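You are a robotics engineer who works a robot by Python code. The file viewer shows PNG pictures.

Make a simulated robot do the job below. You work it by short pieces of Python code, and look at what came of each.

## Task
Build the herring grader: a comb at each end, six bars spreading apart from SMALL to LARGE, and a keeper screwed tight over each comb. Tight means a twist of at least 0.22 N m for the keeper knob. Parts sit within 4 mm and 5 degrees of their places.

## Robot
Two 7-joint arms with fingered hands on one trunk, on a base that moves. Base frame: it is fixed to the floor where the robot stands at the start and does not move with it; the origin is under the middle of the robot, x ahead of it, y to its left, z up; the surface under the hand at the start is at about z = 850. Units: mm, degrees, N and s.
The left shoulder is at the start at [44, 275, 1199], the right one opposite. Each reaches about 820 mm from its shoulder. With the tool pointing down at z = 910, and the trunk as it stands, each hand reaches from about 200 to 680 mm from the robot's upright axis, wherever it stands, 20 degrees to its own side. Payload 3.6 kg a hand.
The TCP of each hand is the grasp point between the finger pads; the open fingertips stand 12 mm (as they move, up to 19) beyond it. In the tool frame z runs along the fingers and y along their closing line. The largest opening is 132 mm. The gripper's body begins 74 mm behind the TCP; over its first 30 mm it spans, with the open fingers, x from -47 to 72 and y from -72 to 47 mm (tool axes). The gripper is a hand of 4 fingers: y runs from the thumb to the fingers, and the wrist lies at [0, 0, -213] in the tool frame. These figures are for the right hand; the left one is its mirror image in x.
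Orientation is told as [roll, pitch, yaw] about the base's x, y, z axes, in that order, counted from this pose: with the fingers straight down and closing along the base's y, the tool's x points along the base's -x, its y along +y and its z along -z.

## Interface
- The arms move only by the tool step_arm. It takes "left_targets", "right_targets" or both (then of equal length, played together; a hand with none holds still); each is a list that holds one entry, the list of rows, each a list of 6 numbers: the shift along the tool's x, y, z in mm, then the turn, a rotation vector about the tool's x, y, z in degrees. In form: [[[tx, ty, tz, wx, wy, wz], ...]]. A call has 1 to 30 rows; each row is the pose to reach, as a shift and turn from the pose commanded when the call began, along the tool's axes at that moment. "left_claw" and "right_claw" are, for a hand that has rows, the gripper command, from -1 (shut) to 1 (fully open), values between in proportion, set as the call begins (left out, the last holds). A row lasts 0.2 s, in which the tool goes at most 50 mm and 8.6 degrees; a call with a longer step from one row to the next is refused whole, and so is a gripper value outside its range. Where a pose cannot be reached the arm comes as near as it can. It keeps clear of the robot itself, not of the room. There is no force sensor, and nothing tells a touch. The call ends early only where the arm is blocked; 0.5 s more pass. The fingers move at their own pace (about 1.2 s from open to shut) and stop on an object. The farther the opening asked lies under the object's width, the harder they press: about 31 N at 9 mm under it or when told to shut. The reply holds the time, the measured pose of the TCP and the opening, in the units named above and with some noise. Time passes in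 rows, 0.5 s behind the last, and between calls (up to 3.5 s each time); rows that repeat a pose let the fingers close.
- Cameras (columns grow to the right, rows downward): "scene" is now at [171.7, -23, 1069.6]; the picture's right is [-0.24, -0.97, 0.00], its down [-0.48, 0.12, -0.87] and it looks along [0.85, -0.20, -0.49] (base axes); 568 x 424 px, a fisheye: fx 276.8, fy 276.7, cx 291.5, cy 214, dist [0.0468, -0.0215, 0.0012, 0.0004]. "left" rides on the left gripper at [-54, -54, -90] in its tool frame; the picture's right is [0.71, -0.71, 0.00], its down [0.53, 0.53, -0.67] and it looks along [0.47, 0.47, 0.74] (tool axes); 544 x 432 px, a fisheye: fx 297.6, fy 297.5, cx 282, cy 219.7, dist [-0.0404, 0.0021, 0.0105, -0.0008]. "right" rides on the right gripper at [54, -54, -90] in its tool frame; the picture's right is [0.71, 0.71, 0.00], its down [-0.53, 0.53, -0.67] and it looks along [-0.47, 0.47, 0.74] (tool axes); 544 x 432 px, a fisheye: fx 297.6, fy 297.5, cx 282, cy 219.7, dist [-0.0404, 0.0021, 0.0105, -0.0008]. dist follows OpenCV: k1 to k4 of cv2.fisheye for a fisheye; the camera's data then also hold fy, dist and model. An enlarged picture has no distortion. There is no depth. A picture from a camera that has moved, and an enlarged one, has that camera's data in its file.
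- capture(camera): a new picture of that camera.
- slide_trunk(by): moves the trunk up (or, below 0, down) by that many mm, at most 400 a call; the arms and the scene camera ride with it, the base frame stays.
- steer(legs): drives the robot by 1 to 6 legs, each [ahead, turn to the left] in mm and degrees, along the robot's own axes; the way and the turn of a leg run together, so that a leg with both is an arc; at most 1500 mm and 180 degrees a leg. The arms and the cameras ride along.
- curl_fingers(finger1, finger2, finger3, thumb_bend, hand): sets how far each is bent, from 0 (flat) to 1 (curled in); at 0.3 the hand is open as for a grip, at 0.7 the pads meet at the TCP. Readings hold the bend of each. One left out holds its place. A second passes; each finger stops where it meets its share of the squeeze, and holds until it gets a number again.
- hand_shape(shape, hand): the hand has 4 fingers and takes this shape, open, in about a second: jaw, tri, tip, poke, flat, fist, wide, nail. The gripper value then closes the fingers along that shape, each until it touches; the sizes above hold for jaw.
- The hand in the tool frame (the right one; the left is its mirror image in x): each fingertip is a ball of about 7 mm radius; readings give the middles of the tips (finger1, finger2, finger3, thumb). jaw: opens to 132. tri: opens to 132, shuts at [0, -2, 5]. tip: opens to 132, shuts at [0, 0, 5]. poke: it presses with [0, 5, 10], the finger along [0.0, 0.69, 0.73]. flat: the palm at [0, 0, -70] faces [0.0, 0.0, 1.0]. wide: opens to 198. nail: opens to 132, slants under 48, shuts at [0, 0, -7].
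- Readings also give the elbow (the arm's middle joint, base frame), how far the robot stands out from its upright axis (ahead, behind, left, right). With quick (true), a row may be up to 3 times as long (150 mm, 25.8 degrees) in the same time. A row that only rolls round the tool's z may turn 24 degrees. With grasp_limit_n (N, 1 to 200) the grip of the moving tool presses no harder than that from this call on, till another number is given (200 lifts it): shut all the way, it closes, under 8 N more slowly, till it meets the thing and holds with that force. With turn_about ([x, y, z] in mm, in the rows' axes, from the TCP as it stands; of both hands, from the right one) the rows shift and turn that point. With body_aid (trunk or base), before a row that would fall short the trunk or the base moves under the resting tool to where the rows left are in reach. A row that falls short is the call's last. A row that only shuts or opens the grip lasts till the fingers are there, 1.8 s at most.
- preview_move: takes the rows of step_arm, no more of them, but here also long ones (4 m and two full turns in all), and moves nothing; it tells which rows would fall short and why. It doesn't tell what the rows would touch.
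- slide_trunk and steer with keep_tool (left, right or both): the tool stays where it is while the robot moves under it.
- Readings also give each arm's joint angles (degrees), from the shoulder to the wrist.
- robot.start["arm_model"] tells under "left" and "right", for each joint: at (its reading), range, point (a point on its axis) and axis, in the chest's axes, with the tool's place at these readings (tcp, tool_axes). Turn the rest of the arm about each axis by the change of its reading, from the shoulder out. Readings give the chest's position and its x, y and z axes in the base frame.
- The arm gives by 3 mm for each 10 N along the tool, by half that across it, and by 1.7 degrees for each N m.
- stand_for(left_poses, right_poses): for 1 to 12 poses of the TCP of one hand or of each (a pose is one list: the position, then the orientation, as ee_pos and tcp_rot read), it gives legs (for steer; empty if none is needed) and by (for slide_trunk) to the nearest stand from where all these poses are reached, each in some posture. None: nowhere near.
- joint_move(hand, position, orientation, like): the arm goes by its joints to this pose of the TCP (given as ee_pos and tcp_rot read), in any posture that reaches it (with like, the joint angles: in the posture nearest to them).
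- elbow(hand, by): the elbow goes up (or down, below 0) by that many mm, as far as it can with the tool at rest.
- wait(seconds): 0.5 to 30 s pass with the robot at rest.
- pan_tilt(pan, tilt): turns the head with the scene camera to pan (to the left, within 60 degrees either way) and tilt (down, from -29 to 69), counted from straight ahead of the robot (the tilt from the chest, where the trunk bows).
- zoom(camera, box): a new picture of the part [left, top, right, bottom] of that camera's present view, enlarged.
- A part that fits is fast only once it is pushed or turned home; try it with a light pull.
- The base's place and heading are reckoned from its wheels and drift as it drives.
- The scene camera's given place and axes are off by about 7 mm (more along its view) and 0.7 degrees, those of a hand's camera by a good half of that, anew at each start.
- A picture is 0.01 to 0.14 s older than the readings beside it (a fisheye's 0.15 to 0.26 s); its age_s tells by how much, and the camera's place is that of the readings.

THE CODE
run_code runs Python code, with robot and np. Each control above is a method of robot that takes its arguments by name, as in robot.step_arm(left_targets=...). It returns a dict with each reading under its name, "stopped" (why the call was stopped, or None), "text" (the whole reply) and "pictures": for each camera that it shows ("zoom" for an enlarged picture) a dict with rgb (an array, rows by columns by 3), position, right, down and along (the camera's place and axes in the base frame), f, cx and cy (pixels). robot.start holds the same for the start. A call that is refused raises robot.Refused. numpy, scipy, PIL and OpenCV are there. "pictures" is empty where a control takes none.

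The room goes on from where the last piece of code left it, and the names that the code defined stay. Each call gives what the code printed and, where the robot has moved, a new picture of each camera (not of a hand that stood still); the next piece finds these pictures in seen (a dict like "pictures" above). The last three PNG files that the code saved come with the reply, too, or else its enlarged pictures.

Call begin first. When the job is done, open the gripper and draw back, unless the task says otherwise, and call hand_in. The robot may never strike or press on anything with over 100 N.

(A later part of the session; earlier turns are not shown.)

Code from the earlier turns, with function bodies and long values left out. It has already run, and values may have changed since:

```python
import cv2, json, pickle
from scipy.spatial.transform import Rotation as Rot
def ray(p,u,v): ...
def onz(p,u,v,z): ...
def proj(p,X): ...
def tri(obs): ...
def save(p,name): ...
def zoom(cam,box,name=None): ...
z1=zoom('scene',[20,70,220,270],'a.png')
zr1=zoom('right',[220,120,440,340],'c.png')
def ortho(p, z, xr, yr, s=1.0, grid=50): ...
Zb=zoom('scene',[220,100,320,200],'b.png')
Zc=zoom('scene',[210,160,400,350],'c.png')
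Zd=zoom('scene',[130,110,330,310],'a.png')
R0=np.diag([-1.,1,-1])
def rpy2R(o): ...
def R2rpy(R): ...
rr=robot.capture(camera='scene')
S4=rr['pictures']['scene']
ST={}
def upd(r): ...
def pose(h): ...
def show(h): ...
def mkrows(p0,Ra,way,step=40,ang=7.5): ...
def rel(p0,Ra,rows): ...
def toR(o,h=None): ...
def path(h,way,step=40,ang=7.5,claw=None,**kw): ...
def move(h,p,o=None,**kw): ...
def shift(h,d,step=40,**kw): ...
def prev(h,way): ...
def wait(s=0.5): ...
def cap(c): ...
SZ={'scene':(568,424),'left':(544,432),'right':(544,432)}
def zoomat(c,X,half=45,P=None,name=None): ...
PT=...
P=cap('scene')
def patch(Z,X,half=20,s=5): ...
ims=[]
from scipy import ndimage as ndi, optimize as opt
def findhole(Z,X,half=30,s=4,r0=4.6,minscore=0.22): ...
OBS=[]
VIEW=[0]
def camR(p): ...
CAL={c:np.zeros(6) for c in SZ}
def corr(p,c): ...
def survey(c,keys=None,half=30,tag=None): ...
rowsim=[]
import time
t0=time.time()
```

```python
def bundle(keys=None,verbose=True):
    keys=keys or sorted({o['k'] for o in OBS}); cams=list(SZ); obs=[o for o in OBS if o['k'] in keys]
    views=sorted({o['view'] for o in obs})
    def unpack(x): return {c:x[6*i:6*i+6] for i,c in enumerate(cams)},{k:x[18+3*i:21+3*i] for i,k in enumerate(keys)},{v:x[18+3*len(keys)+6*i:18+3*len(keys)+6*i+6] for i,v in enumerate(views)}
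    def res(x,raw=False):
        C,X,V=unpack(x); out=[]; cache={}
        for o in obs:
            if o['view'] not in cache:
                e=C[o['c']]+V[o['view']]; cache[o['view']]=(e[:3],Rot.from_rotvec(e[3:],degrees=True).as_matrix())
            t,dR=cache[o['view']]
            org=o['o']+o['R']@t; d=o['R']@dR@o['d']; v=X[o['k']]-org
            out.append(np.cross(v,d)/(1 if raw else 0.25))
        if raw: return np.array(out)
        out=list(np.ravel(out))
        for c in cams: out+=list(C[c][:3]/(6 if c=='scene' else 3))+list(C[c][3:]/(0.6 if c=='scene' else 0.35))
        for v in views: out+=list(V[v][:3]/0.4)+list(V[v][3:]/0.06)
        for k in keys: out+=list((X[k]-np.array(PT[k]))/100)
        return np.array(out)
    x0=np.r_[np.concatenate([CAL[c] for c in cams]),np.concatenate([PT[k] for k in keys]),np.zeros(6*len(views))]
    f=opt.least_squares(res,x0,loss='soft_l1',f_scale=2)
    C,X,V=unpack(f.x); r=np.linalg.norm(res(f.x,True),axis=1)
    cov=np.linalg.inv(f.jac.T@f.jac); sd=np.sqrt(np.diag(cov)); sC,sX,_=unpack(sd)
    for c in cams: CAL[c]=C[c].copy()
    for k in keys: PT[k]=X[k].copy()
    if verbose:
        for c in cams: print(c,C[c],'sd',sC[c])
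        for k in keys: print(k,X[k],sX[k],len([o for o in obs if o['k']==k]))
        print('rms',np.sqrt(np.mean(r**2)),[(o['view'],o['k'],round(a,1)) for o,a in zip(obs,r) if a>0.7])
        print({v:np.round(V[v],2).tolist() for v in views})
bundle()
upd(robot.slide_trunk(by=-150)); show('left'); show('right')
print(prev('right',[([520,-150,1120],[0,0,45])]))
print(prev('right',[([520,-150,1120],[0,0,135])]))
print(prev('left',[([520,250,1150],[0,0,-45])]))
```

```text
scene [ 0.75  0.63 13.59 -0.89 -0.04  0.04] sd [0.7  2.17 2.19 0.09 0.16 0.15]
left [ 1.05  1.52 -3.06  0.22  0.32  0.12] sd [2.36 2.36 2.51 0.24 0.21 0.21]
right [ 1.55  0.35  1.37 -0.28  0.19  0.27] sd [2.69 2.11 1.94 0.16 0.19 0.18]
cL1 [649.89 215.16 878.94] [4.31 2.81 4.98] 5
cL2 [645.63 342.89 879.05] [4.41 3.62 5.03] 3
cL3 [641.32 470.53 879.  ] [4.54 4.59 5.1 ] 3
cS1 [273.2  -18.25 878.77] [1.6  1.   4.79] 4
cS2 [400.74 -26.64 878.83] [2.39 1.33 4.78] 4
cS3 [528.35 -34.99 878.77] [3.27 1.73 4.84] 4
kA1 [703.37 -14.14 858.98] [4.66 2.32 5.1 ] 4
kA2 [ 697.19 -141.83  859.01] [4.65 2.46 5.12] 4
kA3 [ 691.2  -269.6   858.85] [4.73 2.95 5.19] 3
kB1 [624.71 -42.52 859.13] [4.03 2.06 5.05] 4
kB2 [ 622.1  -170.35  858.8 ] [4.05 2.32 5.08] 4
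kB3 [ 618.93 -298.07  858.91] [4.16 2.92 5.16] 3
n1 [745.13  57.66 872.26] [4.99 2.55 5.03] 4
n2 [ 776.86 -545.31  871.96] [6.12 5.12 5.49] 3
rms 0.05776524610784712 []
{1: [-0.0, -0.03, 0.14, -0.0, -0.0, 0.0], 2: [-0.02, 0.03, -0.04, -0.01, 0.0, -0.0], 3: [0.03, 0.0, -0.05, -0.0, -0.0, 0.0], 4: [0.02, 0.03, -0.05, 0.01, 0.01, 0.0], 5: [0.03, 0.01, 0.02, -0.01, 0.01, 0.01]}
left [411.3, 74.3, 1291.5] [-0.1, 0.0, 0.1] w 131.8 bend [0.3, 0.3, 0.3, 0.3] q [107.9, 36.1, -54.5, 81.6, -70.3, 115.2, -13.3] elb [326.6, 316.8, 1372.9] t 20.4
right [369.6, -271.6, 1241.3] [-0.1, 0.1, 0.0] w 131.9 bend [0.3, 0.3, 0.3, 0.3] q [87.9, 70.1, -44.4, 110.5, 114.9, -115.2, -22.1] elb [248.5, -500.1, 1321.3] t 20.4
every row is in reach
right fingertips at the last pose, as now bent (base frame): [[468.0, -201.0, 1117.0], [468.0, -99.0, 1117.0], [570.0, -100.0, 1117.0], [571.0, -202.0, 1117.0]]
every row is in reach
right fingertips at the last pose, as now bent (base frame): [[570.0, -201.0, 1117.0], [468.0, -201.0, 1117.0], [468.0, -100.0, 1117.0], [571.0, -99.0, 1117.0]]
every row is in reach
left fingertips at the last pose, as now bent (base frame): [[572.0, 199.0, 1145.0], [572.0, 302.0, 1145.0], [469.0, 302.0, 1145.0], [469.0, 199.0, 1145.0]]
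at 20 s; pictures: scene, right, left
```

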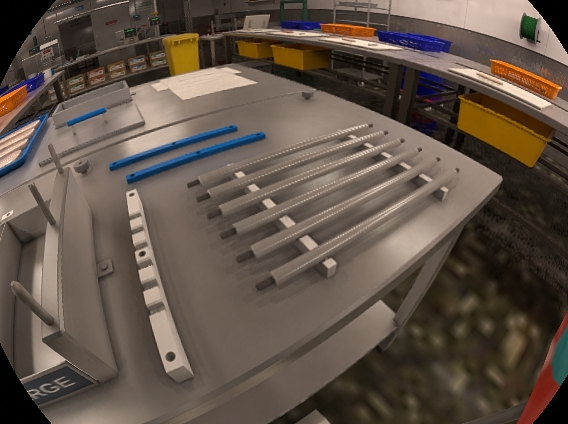

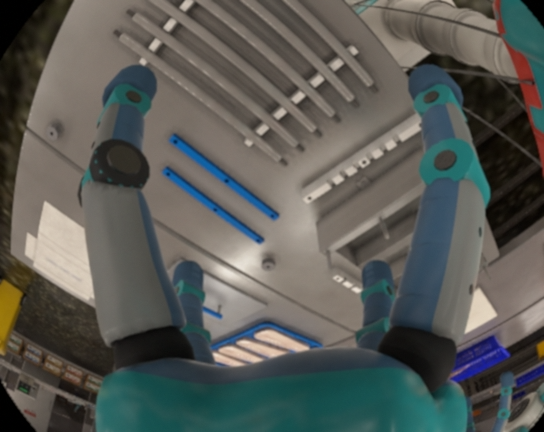

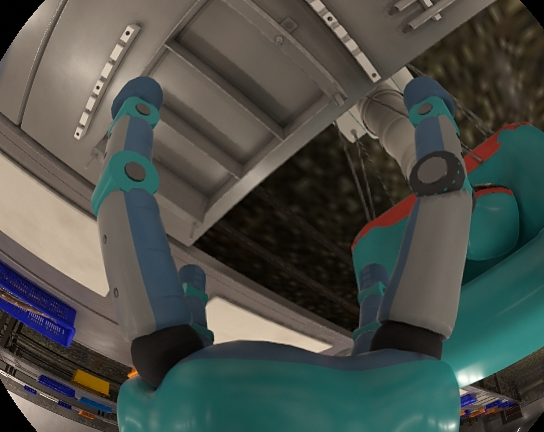

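```python
rowsim=[]
move('left',[450,260,1150],[0,0,0]); show('left')
move('right',[520,-190,1080],[0,0,0]); wait(0.7); show('right')
rowsim.append(survey('right',half=18)); rowsim.append(survey('left',half=18))
move('right',[520,-130,1080],[0,0,80]); wait(0.7); show('right')
rowsim.append(survey('right',half=18))
move('left',[470,200,1130],[0,0,90]); wait(0.7); show('left')
rowsim.append(survey('left',half=18))
robot.pan_tilt(pan=0,tilt=40); wait(0.7)
rowsim.append(survey('scene',half=18))
save(np.vstack(rowsim),'a.png'); bundle()
```

```text
left [449.4, 259.9, 1150.8] [-0.1, 0.0, 0.1] w 131.8 bend [0.3, 0.3, 0.3, 0.3] q [93.7, 67.2, -72.3, 101.9, -73.5, 95.2, -34.4] elb [263.4, 481.5, 1329.9] t 22.7
right [519.9, -192.3, 1082.4] [-0.1, 0.1, 0.0] w 131.9 bend [0.3, 0.3, 0.3, 0.3] q [86.0, 47.0, -68.4, 83.2, 94.1, -95.0, -36.1] elb [324.1, -407.3, 1269.9] t 25.7
right 6 ['kA1', 'kA2', 'kB1', 'kB2', 'cS3', 'n1']
left 7 ['cL2', 'cL3']
right [518.9, -127.5, 1080.2] [0.2, -0.1, 79.9] w 131.9 bend [0.3, 0.3, 0.3, 0.3] q [89.0, 38.1, -68.3, 78.5, 93.7, -95.8, -111.2] elb [344.2, -354.9, 1263.3] t 29.1
right 8 ['kA1', 'kB1', 'cS1', 'cS2', 'cS3', 'cL3', 'n1']
left [472.7, 200.5, 1129.6] [0.1, 0.0, 89.6] w 131.8 bend [0.3, 0.3, 0.3, 0.3] q [100.4, 57.1, -81.6, 95.4, -71.7, 89.3, 58.0] elb [296.1, 431.7, 1339.0] t 32.5
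left 9 ['kA1', 'kA2', 'kB1', 'kB2', 'kB3', 'cS1']
scene 10 ['kA1', 'kA2', 'kA3', 'kB1', 'kB2', 'kB3', 'cS1', 'cS2', 'cS3', 'cL1', 'cL2', 'cL3', 'n1', 'n2']
scene [ 1.18 -0.94 13.11 -0.94  0.01  0.03] sd [0.48 1.78 1.5  0.07 0.07 0.08]
left [-1.78 -2.1  -7.43  0.03  0.46  0.28] sd [0.88 1.63 1.74 0.12 0.1  0.08]
right [-0.63  0.25  0.82 -0.29  0.23  0.27] sd [0.64 1.58 1.67 0.07 0.08 0.08]
cL1 [650.58 214.29 879.65] [0.73 0.66 2.29] 6
cL2 [646.38 342.05 879.56] [0.83 0.77 2.31] 5
cL3 [642.04 469.67 879.51] [0.95 0.93 2.33] 6
cS1 [273.77 -19.17 879.6 ] [0.39 0.4  2.26] 7
cS2 [401.39 -27.57 879.59] [0.42 0.4  2.26] 6
cS3 [528.95 -35.97 879.68] [0.46 0.47 2.25] 7
kA1 [703.8  -15.2  859.88] [0.66 0.64 2.28] 8
kA2 [ 697.48 -142.89  860.05] [0.7  0.67 2.29] 7
kA3 [ 691.28 -270.56  860.16] [0.81 0.74 2.32] 4
kB1 [625.4  -43.55 859.87] [0.55 0.56 2.27] 8
kB2 [ 622.33 -171.36  859.99] [0.62 0.6  2.29] 7
kB3 [ 619.05 -299.01  860.31] [0.74 0.68 2.32] 5
n1 [745.82  56.56 872.92] [0.74 0.7  2.28] 7
n2 [ 776.03 -545.48  873.87] [1.24 1.18 2.43] 4
rms 0.07795725907825095 []
{1: [0.07, -0.01, 0.11, -0.01, 0.0, -0.0], 2: [0.03, 0.18, -0.14, -0.04, 0.0, 0.02], 3: [-0.13, -0.14, 0.2, 0.03, -0.01, -0.02], 4: [0.06, 0.38, 0.19, -0.15, 0.05, -0.02], 5: [0.21, 0.11, -0.01, -0.02, 0.03, 0.05], 6: [-0.17, -0.12, -0.12, 0.01, -0.01, -0.03], 7: [-0.03, -0.22, -0.2, 0.04, -0.02, 0.02], 8: [-0.05, 0.02, 0.15, -0.0, -0.01, -0.01], 9: [-0.06, -0.17, -0.07, 0.06, -0.01, 0.01], 10: [0.04, -0.03, -0.13, 0.0, 0.01, 0.0]}
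at 35 s; pictures: scene, right, left, a.png
```

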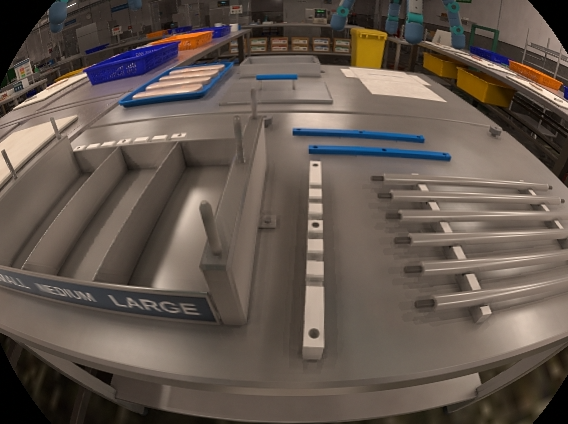

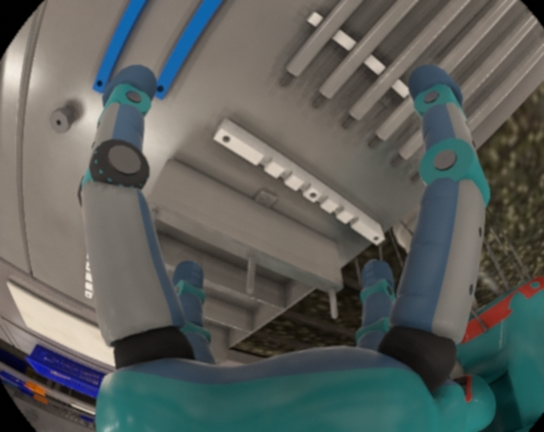

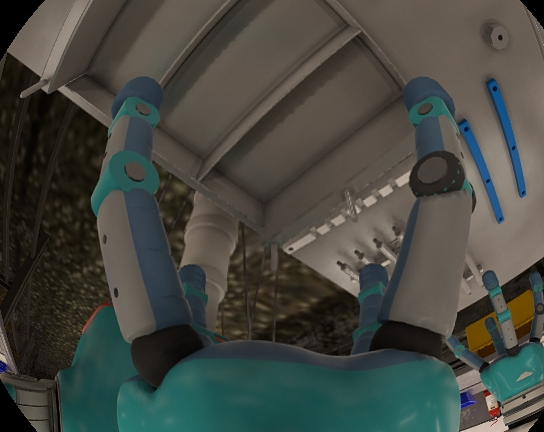

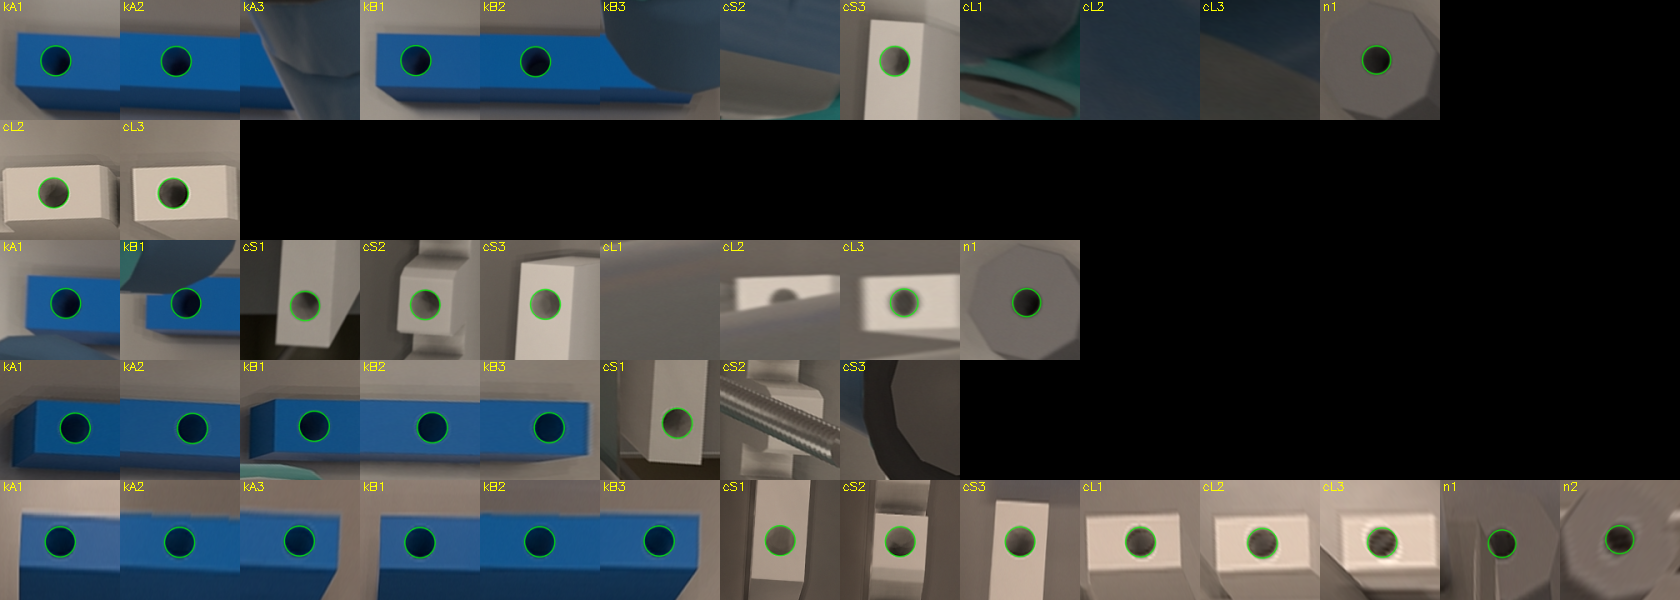

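```python
def Rz(a): return Rot.from_euler('z',a,degrees=True).as_matrix()
def Ry(a): return Rot.from_euler('y',a,degrees=True).as_matrix()
def Rx(a): return Rot.from_euler('x',a,degrees=True).as_matrix()
PIN=dict(R1=[309,55,988],R2=[436,53,992],R3=[565,52,988],L1=[309,440,988],L2=[436,440,992],L3=[564,439,988])
PV=[]
def pinviews(c,keys=None):
    P=corr(cap(c),c); W,H=SZ[c]
    for k in keys or PIN:
        X=np.array(PIN[k],float)-[0,0,20]; u,v=proj(P,X)[0]
        if not(15<u<W-15 and 15<v<H-15): continue
        d=np.linalg.norm(X-P['position']); half=int(max(45,50*P['f']/d))
        PV.append((k,c,zoomat(c,X,half,P)))
pinviews('scene'); pinviews('left'); pinviews('right',['R1','R2','R3'])
rowsim=[]
move('right',[560,-160,1080],Ry(35)@rpy2R([0,0,-45])) if 'every row' in prev('right',[([560,-160,1080],Ry(35)@rpy2R([0,0,-45]))]) else print('no')
wait(0.7); show('right')
print(prev('left',[([520,260,1120],Ry(-35)@rpy2R([0,0,45]))]))
```

```text
no
right [518.9, -127.5, 1080.2] [0.2, -0.1, 79.9] w 131.9 bend [0.3, 0.3, 0.3, 0.3] q [89.0, 38.1, -68.3, 78.5, 93.7, -95.8, -111.2] elb [342.8, -358.4, 1265.4] t 35.3
every row is in reach
left fingertips at the last pose, as now bent (base frame): [[563.0, 312.0, 1145.0], [479.0, 312.0, 1086.0], [479.0, 209.0, 1086.0], [564.0, 209.0, 1145.0]]
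at 35 s; pictures: scene, 188_zoom.png, 189_zoom.png, 190_zoom.png
```

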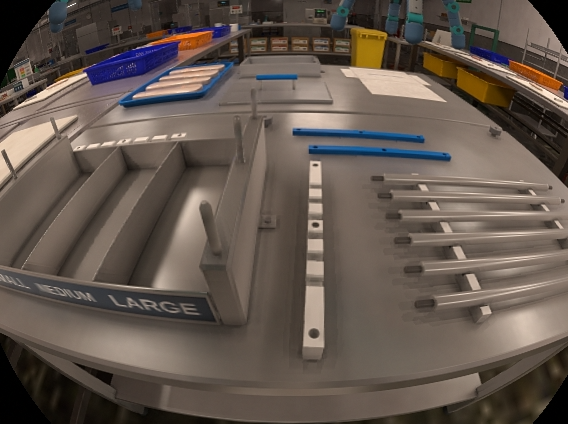

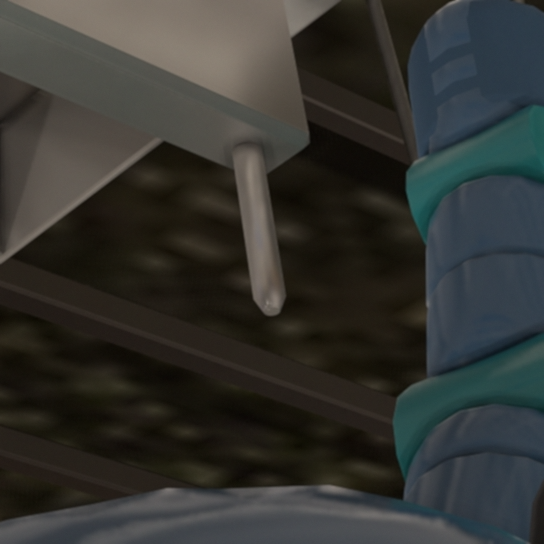

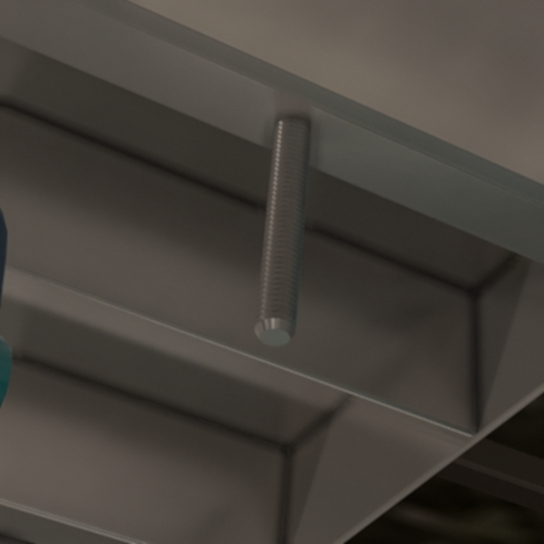

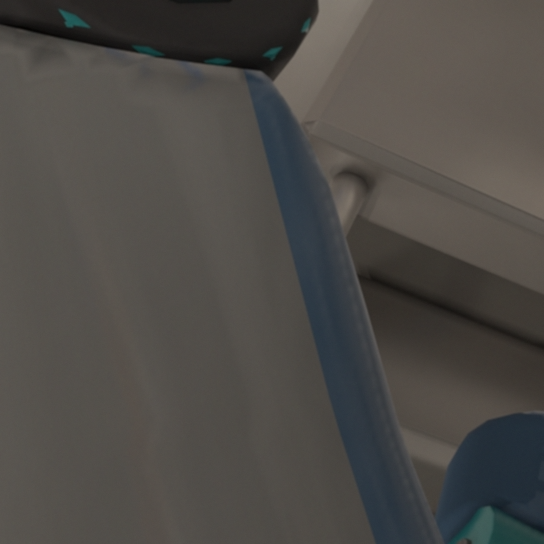

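```python
def safe(h,p,o=None,**kw):
    t=prev(h,[(p,o)])
    if 'every row is in reach' not in t: print('NOT MOVED:',t); return False
    r=move(h,p,o,**kw); return not r.get('stopped')
rowsim=[]
safe('right',[560,-170,1080],Ry(-35)@rpy2R([0,0,100])); wait(0.7); show('right')
safe('left',[520,300,1120],Ry(-35)@rpy2R([0,0,60])); wait(0.7); show('left')
rowsim.append(survey('right',half=16)); rowsim.append(survey('left',half=16))
pinviews('left'); pinviews('right',['R1','R2','R3'])
safe('right',[560,-170,1080],Rx(25)@Ry(-20)@rpy2R([0,0,-100])); wait(0.7); show('right')
safe('left',[520,300,1120],Rx(-20)@Ry(-20)@rpy2R([0,0,-60])); wait(0.7); show('left')
rowsim.append(survey('right',half=16)); rowsim.append(survey('left',half=16))
pinviews('left'); pinviews('right',['R1','R2','R3'])
save(np.vstack(rowsim),'a.png'); bundle()
```

```text
right [559.7, -171.1, 1080.3] [-34.9, 5.8, 98.2] w 131.9 bend [0.3, 0.3, 0.3, 0.3] q [84.5, 52.5, -72.8, 106.0, 60.7, -77.5, -115.0] elb [314.2, -431.7, 1263.4] t 37.9
left [517.1, 300.3, 1121.8] [-31.1, -16.8, 64.9] w 131.8 bend [0.3, 0.3, 0.3, 0.3] q [92.4, 79.3, -82.4, 118.6, -107.6, 66.2, 36.0] elb [215.8, 527.1, 1324.6] t 40.5
right 11 ['kA1', 'kA2', 'kA3', 'kB1', 'kB2', 'cS2', 'cS3', 'cL2', 'cL3']
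left 12 ['kA1', 'kA2', 'kB2', 'cL1', 'cL2']
NOT MOVED: right hand would fall short: row 1 (row 1: joint 3, 7 at its end (1 is at the shoulder); short by 2.0 mm and 53.0 degrees; another posture of the arm reaches the last pose; with body_aid the robot looks for a place from which the rows are in reach)
right fingertips at the last pose, as now bent (base frame): [[574.0, -105.0, 1110.0], [629.0, -189.0, 1093.0], [551.0, -230.0, 1042.0], [495.0, -146.0, 1059.0]]
right [559.6, -171.0, 1080.2] [-34.9, 5.8, 98.2] w 131.9 bend [0.3, 0.3, 0.3, 0.3] q [84.5, 52.4, -72.8, 106.0, 60.7, -77.5, -115.0] elb [314.2, -431.7, 1263.4] t 41.2
left [521.6, 300.2, 1118.7] [6.9, -27.5, -58.2] w 131.8 bend [0.3, 0.3, 0.3, 0.3] q [91.0, 81.1, -82.8, 102.6, -72.8, 58.1, -107.6] elb [208.2, 528.6, 1317.0] t 45.3
right 13 ['kA1', 'kA2', 'kA3', 'kB1', 'kB2', 'cS2', 'cS3', 'cL2', 'cL3']
left 14 ['cL1', 'cL2', 'cL3']
scene [ 1.22 -3.04 11.7  -0.95  0.01  0.  ] sd [0.45 0.79 0.7  0.07 0.05 0.06]
left [-1.72 -0.69 -9.24  0.07  0.43  0.26] sd [0.6  0.76 0.74 0.1  0.08 0.06]
right [-1.47  2.13 -0.64 -0.28  0.22  0.27] sd [0.42 0.59 0.71 0.06 0.05 0.06]
cL1 [651.39 214.56 881.5 ] [0.41 0.36 0.77] 8
cL2 [647.05 342.41 881.42] [0.46 0.43 0.8 ] 9
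cL3 [642.75 470.3  881.24] [0.56 0.59 0.86] 9
cS1 [274.24 -19.33 881.61] [0.35 0.35 0.81] 7
cS2 [401.89 -27.72 881.77] [0.32 0.3  0.77] 8
cS3 [529.55 -36.09 881.83] [0.32 0.3  0.77] 9
kA1 [704.62 -15.26 861.93] [0.4  0.36 0.77] 11
kA2 [ 698.46 -143.1   862.08] [0.45 0.38 0.8 ] 10
kA3 [ 692.34 -270.91  862.22] [0.55 0.46 0.89] 6
kB1 [626.15 -43.65 861.94] [0.36 0.32 0.77] 10
kB2 [ 623.11 -171.62  862.13] [0.41 0.36 0.81] 10
kB3 [ 619.9  -299.35  862.45] [0.53 0.45 0.88] 5
n1 [746.68  56.63 874.92] [0.48 0.39 0.79] 7
n2 [ 776.93 -545.85  876.23] [0.94 0.82 1.1 ] 4
rms 0.08738507676487522 []
{1: [0.09, 0.02, -0.01, -0.01, 0.0, -0.0], 2: [0.07, 0.2, -0.18, -0.05, 0.0, 0.02], 3: [-0.23, -0.21, 0.26, 0.05, -0.01, -0.02], 4: [0.06, 0.48, 0.11, -0.16, 0.06, -0.03], 5: [0.32, 0.17, -0.33, -0.01, 0.05, 0.03], 6: [-0.04, -0.15, -0.24, 0.02, 0.01, -0.04], 7: [-0.12, -0.14, -0.18, 0.03, -0.03, 0.0], 8: [0.34, -0.42, -0.35, 0.04, 0.01, -0.01], 9: [0.04, -0.14, -0.25, 0.05, 0.04, 0.03], 10: [0.08, -0.02, -0.03, -0.0, 0.01, -0.0], 11: [-0.23, 0.19, 0.54, -0.03, -0.03, 0.02], 12: [0.11, -0.04, 0.25, 0.0, -0.02, -0.0], 13: [-0.41, 0.21, 0.46, -0.02, -0.03, 0.01], 14: [-0.13, -0.11, -0.02, 0.02, -0.02, 0.0]}
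at 45 s; pictures: scene, right, left, a.png
```

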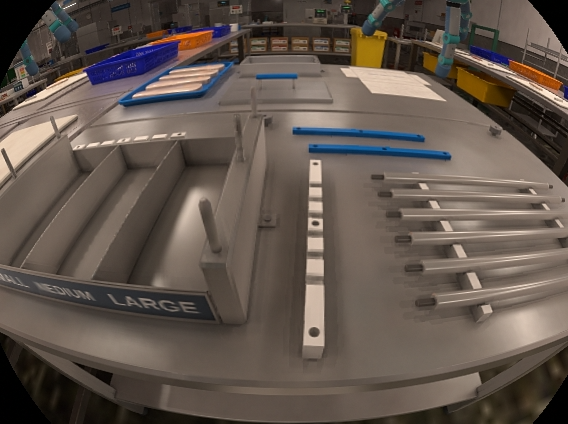

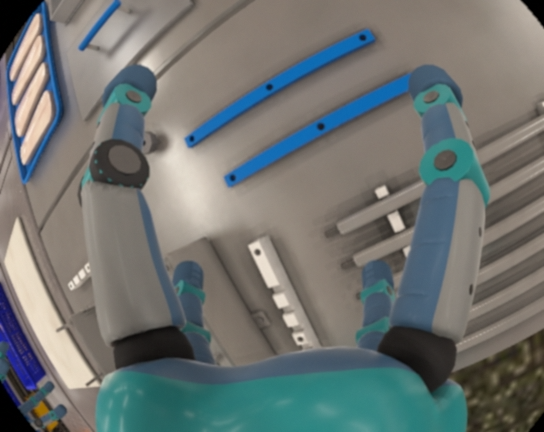

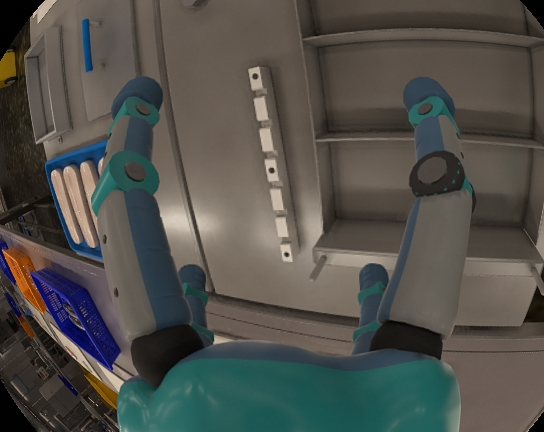

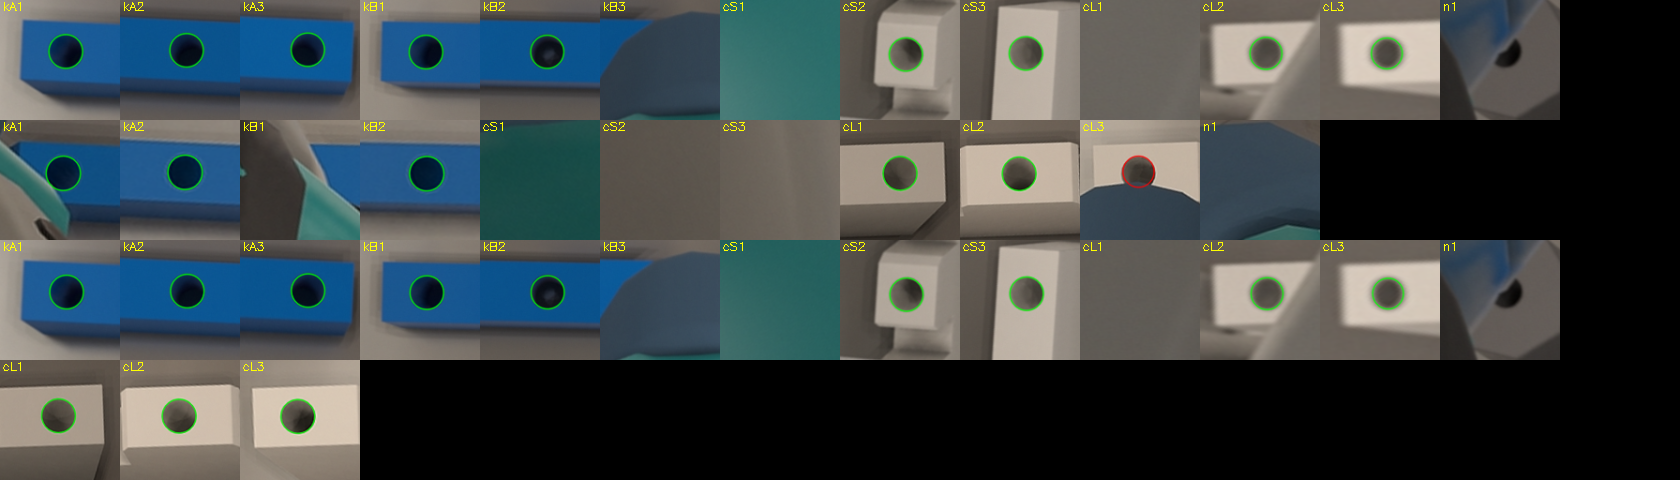

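```python
def plane(p,O,U,V,ur,vr,s=4):
    # image x along U, image up along V
    W=int((ur[1]-ur[0])*s);H=int((vr[1]-vr[0])*s)
    uu=ur[0]+(np.arange(W)+0.5)/s; vv=vr[1]-(np.arange(H)+0.5)/s
    P=np.array(O,float)+vv[:,None,None]*np.array(V,float)+uu[None,:,None]*np.array(U,float)
    uv=proj(p,P.reshape(-1,3)).astype(np.float32)
    return np.ascontiguousarray(cv2.remap(p['rgb'],uv[:,0].reshape(H,W),uv[:,1].reshape(H,W),cv2.INTER_CUBIC))
def bill(p,X,w=15,zr=(930,1005),s=4):
    d=np.array(X,float)-p['position']; d[2]=0; d/=np.linalg.norm(d); U=np.array([d[1],-d[0],0])
    return plane(p,[X[0],X[1],0],U,[0,0,1],(-w,w),zr,s),U
def pinmont(items):
    ims=[]
    for i in items:
        k,c,Z=PV[i]; im,U=bill(corr(Z,c),PIN[k]); im=np.clip(im*1.4,0,255).astype(np.uint8)
        cv2.line(im,(60,0),(60,12),(255,255,0),1); cv2.line(im,(60,288),(60,299),(255,255,0),1)
        for z in range(940,1001,10): cv2.line(im,(0,(1005-z)*4),(8,(1005-z)*4),(255,255,0),1)
        cv2.putText(im,f'{i} {k} {c[0]}',(12,22),0,0.4,(0,255,255),1); ims.append(im)
    while len(ims)%12: ims.append(np.zeros_like(ims[0]))
    return np.vstack([np.hstack(ims[i:i+12]) for i in range(0,len(ims),12)])
PV+= [('R3','scene',Zb),('R2','scene',Zb),('R1','scene',Zc),('L1','scene',Zd),('L2','scene',Zd),('L3','scene',Zd),('L1','scene',z1),('L2','scene',z1),('L3','scene',z1)]
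order=sorted(range(len(PV)),key=lambda i:PV[i][0])
save(pinmont(order),'a.png')
```

```text
at 45 s; pictures: a.png
```

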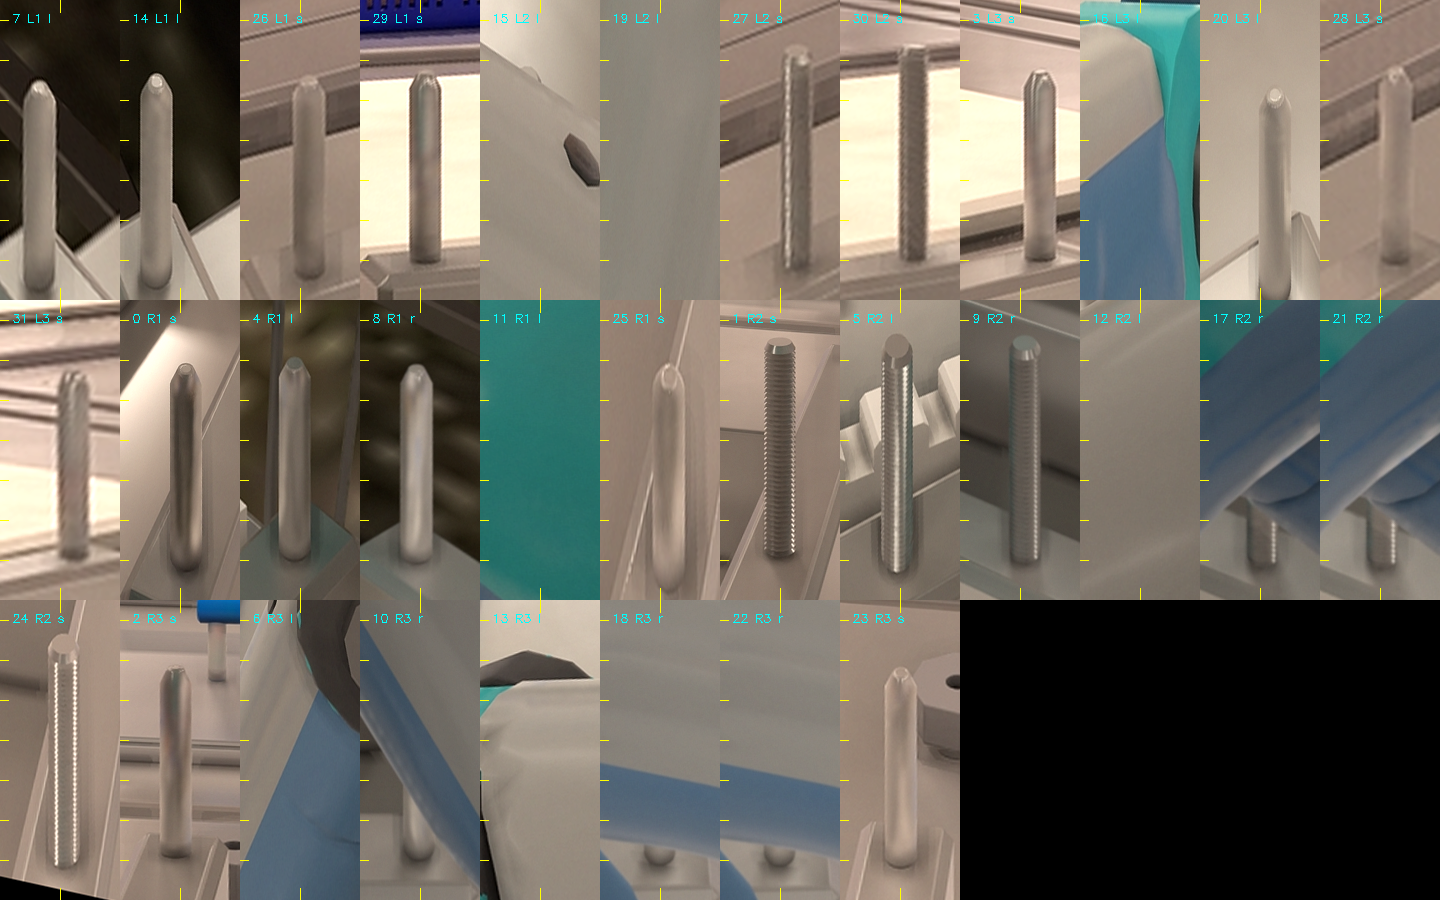

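```python
picks={7:(39,85),14:(36,80),26:(69,80),29:(65,74),27:(76,50),30:(73,46),3:(79,72),20:(75,96),28:(76,69),31:(74,72),0:(66,69),4:(55,63),8:(56,69),25:(69,72),1:(60,42),5:(57,46),9:(64,43),24:(63,42),2:(56,68),23:(61,74)}
ob={}
for i,(a,b) in picks.items():
    k,c,Z=PV[i]; p=corr(Z,c); _,U=bill(p,PIN[k]); X=np.array([PIN[k][0],PIN[k][1],1005-(b+0.5)/4])+U*((a+0.5)/4-15)
    ob.setdefault(k,[]).append((p,*proj(p,X)[0]))
PIN2={}
for k,o in sorted(ob.items()):
    X,r=tri(o); PIN2[k]=X; print(k,X,r)
def mosaic(c,z,xr,yr,s,tile=130,grid=50):
    P=corr(cap(c),c); W=int((yr[1]-yr[0])*s);H=int((xr[1]-xr[0])*s); out=np.zeros((H,W,3),np.uint8)
    nx=int(np.ceil((xr[1]-xr[0])/tile)); ny=int(np.ceil((yr[1]-yr[0])/tile))
    for i in range(nx):
        for j in range(ny):
            r0,r1=H*i//nx,H*(i+1)//nx; c0,c1=W*j//ny,W*(j+1)//ny
            xa,xb=xr[1]-r1/s,xr[1]-r0/s; ya,yb=yr[1]-c1/s,yr[1]-c0/s
            uv=proj(P,[[x,y,z] for x in(xa,xb) for y in(ya,yb)])
            half=int(max(45,np.ptp(uv,axis=0).max()*0.62))
            try: Z=corr(zoomat(c,[(xa+xb)/2,(ya+yb)/2,z],min(half,200),P),c)
            except Exception as e: print(e); continue
            t=ortho(Z,z,(xa,xb+1e-6),(ya-1e-6,yb),s,grid=0); t2=ortho(P,z,(xa,xb+1e-6),(ya-1e-6,yb),s,grid=0)
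            m=t.max(2)==0; t[m]=t2[m]
            out[r0:r0+t.shape[0],c0:c0+t.shape[1]]=t[:H-r0,:W-c0]
    if grid:
        for x in range(int(np.ceil(xr[0]/grid))*grid,int(xr[1])+1,grid):
            r=int((xr[1]-x)*s); cv2.putText(out,str(x),(2,r+4),0,0.35,(255,255,0),1)
            for y in range(int(np.ceil(yr[0]/grid))*grid,int(yr[1])+1,grid):
                cv2.drawMarker(out,(int((yr[1]-y)*s),r),(255,255,0),cv2.MARKER_CROSS,5,1)
        for y in range(int(np.ceil(yr[0]/grid))*grid,int(yr[1])+1,grid):
            cv2.putText(out,str(y),(int((yr[1]-y)*s)-12,H-4),0,0.35,(255,255,0),1)
    return out
robot.pan_tilt(pan=-40,tilt=40); wait(0.7)
save(mosaic('scene',868,(270,560),(-560,-100),2.5),'a.png')
ZS=corr(zoomat('scene',[400,-28,870],70),'scene'); save(ZS,'b.png')
ZB=corr(zoomat('scene',[350,-170,868],60),'scene'); save(ZB,'c.png')
```

```text
L1 [308.78 433.71 987.64] [0.6 0.2 0.8 0.5]
L2 [437.3  435.34 993.85] [0.3 0.3]
L3 [564.79 433.43 987.7 ] [0.6 1.1 1.3 0.9]
R1 [309.1   53.16 988.17] [0.1 0.3 0.4 0.6]
R2 [436.91  52.95 994.  ] [0.1 0.3 0.5 0.7]
R3 [560.56  51.65 989.07] [0.6 0.6]
at 47 s; pictures: scene, a.png, b.png, c.png
```

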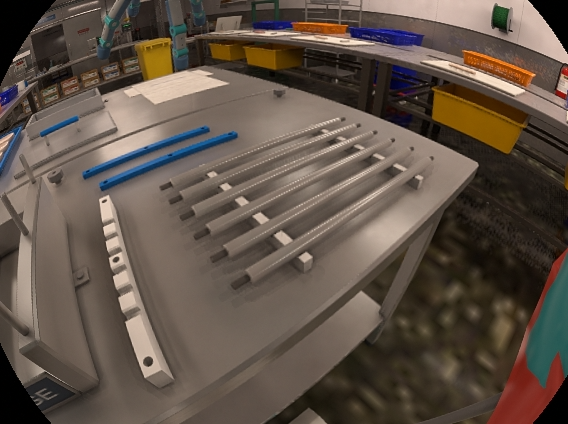

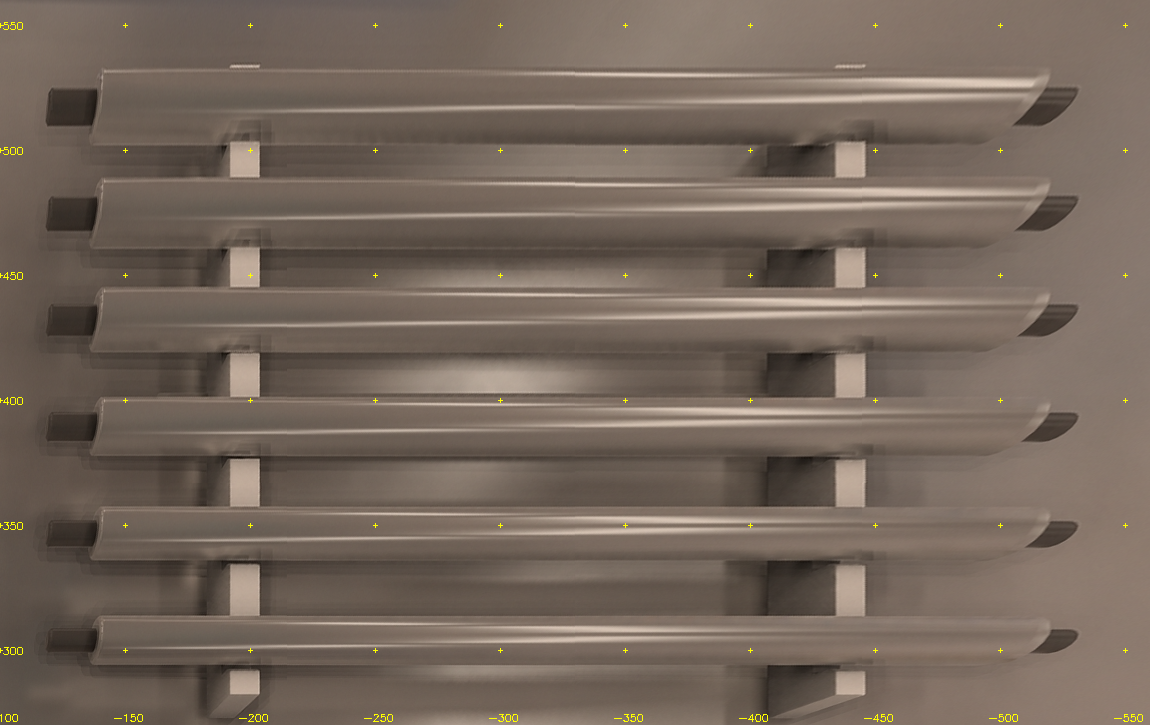

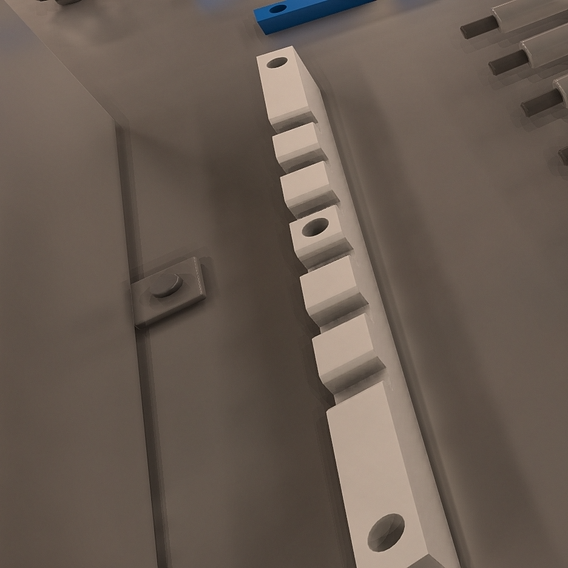

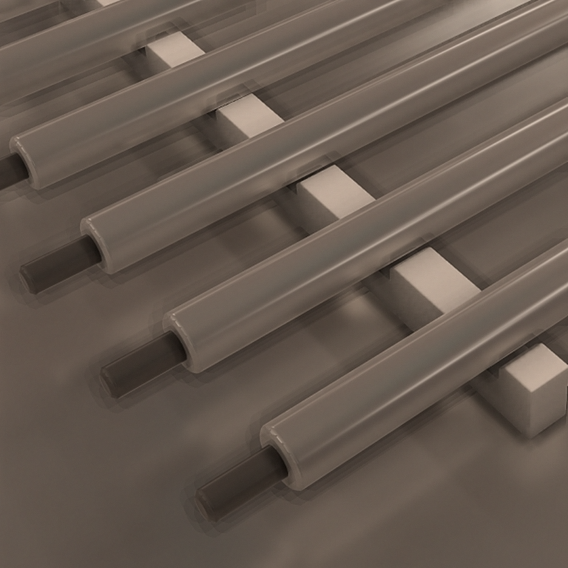

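```python
PIN=dict(R1=np.array([309.1,53.1,988]),R2=np.array([437,53,994]),R3=np.array([565,52.9,988]),L1=np.array([309,433.5,988]),L2=np.array([437,433.4,994]),L3=np.array([565,433.3,988]))
def ruler(im,ur,s,step=10):
    im=im.copy()
    for u in range(int(np.ceil(ur[0]/step))*step,int(ur[1])+1,step):
        c=int((u-ur[0])*s); cv2.line(im,(c,0),(c,10 if u%50==0 else 5),(255,255,0),1)
        if u%50==0: cv2.putText(im,str(u),(c-10,22),0,0.4,(255,255,0),1)
    return im
def partview(p,A,B,dz=0,s=5,w=25):
    A=np.array(A);B=np.array(B);U=(B-A)/np.linalg.norm(B-A);V=np.cross([0,0,1],U)
    return ruler(plane(p,(A+B)/2+[0,0,dz],U,V,(-150,150),(-w,w),s),(-150,150),s)
ZL=corr(zoomat('left',PT['cL2'],110),'left')
ims=[partview(corr(Zc,'scene'),PT['cS1'],PT['cS3']),partview(ZL,PT['cL1'],PT['cL3'])]
# side faces
U=(PT['cL3']-PT['cL1'])/256;V=np.cross([0,0,1],U)
ims.append(ruler(plane(ZL,PT['cL2']+V*8,U,[0,0,1],(-150,150),(-40,10),5),(-150,150),5))
k,c,Z=PV[5]
U=(PT['cS3']-PT['cS1'])/256;V=np.cross([0,0,1],U)
ims.append(ruler(plane(corr(zr1,'right'),PT['cS2']-V*8,U,[0,0,1],(-150,150),(-40,10),5),(-150,150),5))
save(np.vstack(ims),'a.png')
path('right',[([500,-250,1080],[0,0,45]),([450,-320,1080],[0,0,-45])]); wait(0.7); show('right')
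save(mosaic('right',868,(270,560),(-560,-100),2.5),'b.png')
```

```text
right [451.9, -320.3, 1081.3] [0.0, -0.1, -45.1] w 131.9 bend [0.3, 0.3, 0.3, 0.3] q [80.1, 73.2, -66.9, 104.4, 99.2, -92.4, 3.9] elb [239.5, -518.8, 1277.6] t 53.1
at 53 s; pictures: scene, right, a.png, b.png
```

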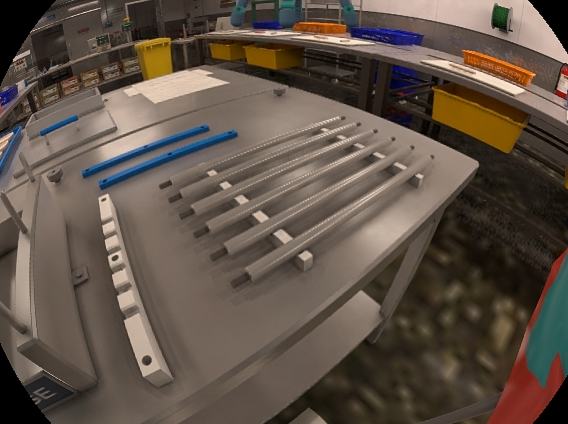

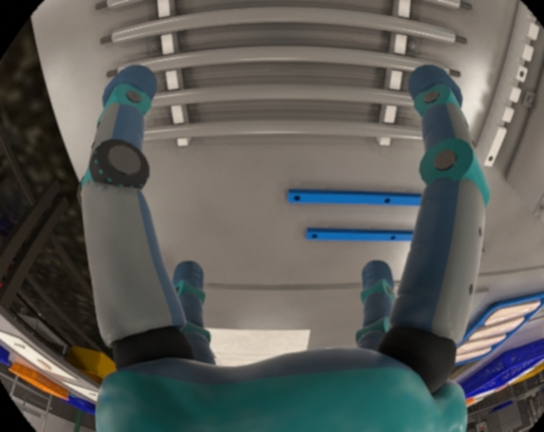

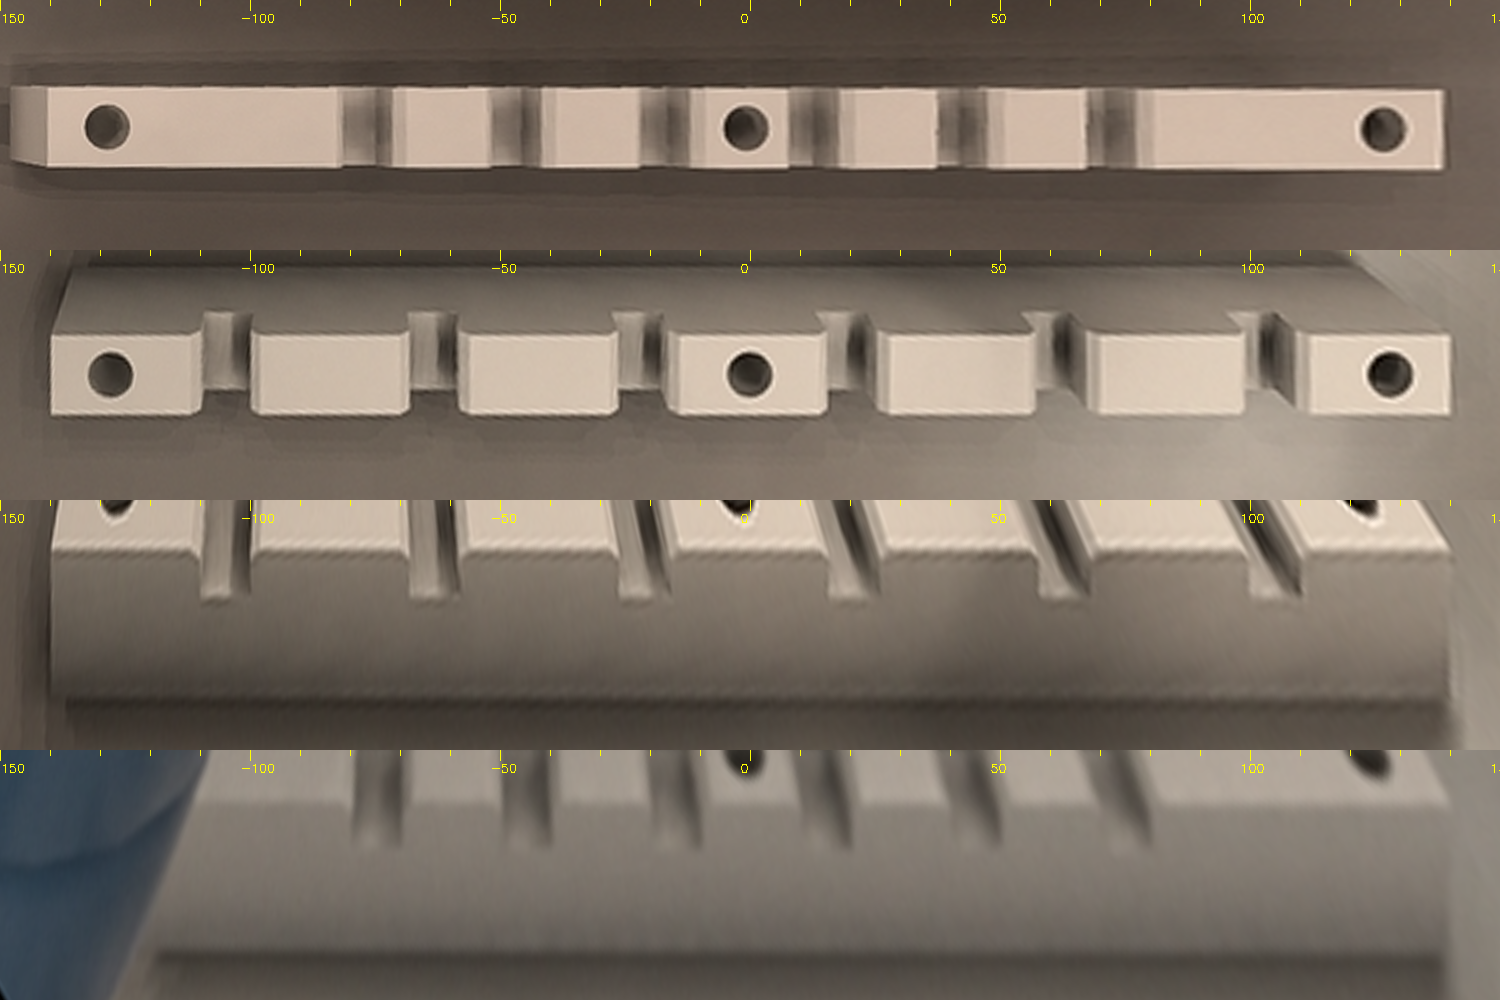

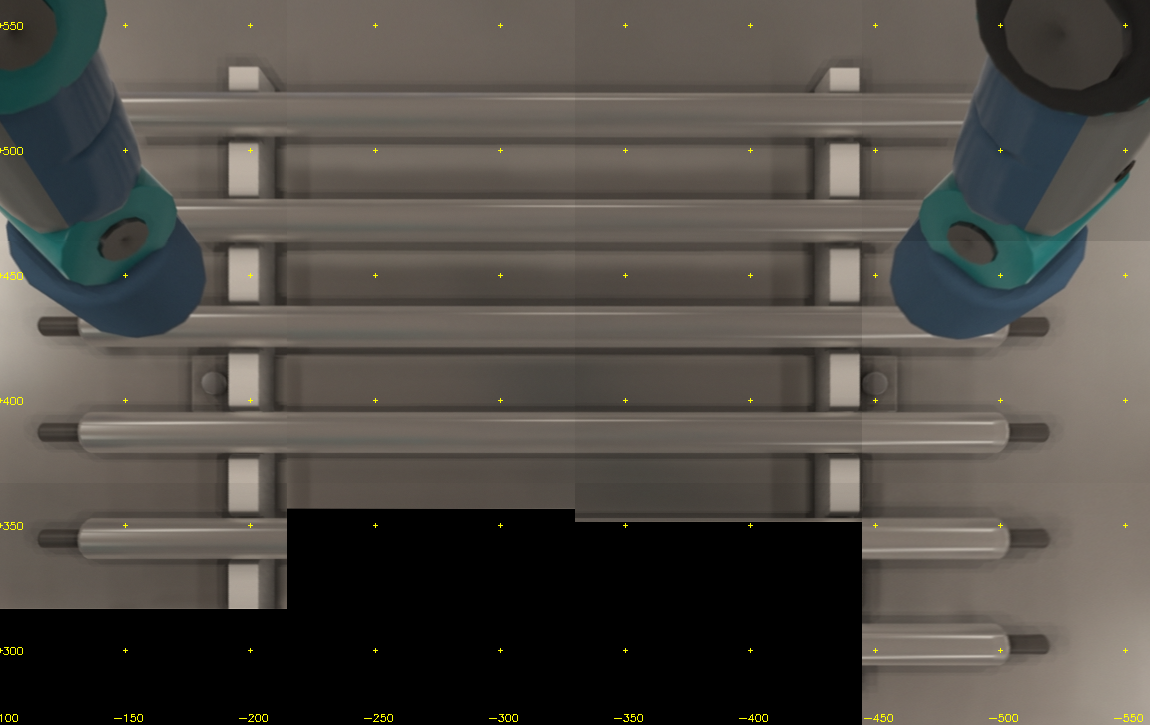

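```python
move('right',[420,-150,1040],[0,0,-45]); robot.pan_tilt(pan=-28,tilt=15)
def grip(h,v,n=1,**kw):
    return upd(robot.step_arm(**{h+'_targets':[[[0,0,0,0,0,0]]*n],h+'_claw':float(v)},**kw))
ims=[]
for sh,vals in [('jaw',[0.3,-0.2,-0.55,-1]),('tri',[0,-0.7]),('tip',[0,-0.7]),('nail',[-0.6])]:
    upd(robot.hand_shape(shape=sh,hand='right'))
    for v in vals:
        grip('right',v)
        print(sh,v,ST['right_gripper_width'],ST['right_bend'],ST['right_fingertips'])
        if v<-0.5:
            Z=corr(zoomat('scene',pose('right')[0]+[0,0,40],110),'scene'); im,_=bill(Z,pose('right')[0],100,(1010,1190),2); ims.append(im)
upd(robot.hand_shape(shape='jaw',hand='right'))
ims.append(ims[0]*0)
save(np.vstack([np.hstack(ims[:3]),np.hstack(ims[3:6])]),'a.png'); show('right')
```

```text
jaw 0.3 84.2 [0.44, 0.44, 0.44, 0.45] [[49.6, 0.6, 4.7], [0.6, 49.1, 4.4], [-48.6, 0.3, 4.9], [0.0, -49.4, 4.7]]
jaw -0.2 50.0 [0.55, 0.55, 0.55, 0.55] [[30.6, -0.5, 4.5], [-0.2, 30.3, 4.7], [-31.9, 0.3, 5.3], [0.1, -31.8, 5.2]]
jaw -0.55 28.8 [0.63, 0.63, 0.63, 0.61] [[18.7, 0.2, 4.2], [0.3, 19.2, 3.9], [-18.9, 0.0, 4.1], [-0.3, -20.7, 4.6]]
jaw -1 0.0 [0.7, 0.71, 0.7, 0.7] [[5.4, -0.2, 5.8], [-0.8, 5.1, 5.1], [-6.7, 0.0, 6.0], [0.4, -4.8, 4.7]]
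tri 0 62.4 [0.52, 0.52, 0.52, 0.51] [[36.5, -0.3, 4.3], [0.5, 36.8, 4.4], [-37.4, -0.4, 4.4], [-0.1, -38.9, 5.1]]
tri -0.7 17.3 [0.7, 0.7, 0.7, 0.65] [[9.1, -0.3, 2.3], [-0.3, 10.4, 3.1], [-9.6, 1.0, 2.0], [-0.1, -11.8, 3.1]]
tip 0 53.8 [0.06, 0.56, 0.06, 0.53] [[95.4, 0.4, -8.5], [-0.5, 29.5, 4.2], [-95.3, -0.1, -7.6], [-0.3, -33.3, 5.1]]
tip -0.7 20.4 [0.06, 0.65, 0.06, 0.64] [[95.5, -0.5, -8.8], [0.0, 15.3, 4.0], [-95.3, -0.1, -7.6], [-0.6, -16.0, 4.8]]
nail -0.6 27.5 [0.05, 0.7, 0.07, 0.55] [[96.7, 0.1, -10.2], [0.0, 17.8, -8.8], [-93.9, 0.3, -6.7], [0.4, -21.5, -7.6]]
right [418.7, -148.8, 1039.5] [0.1, -0.1, -45.0] w 128.5 bend [0.31, 0.31, 0.29, 0.32] q [84.3, 50.0, -70.7, 108.9, 94.1, -90.0, 31.0] elb [318.6, -423.0, 1254.7] t 76.7
at 77 s; pictures: scene, right, a.png
```

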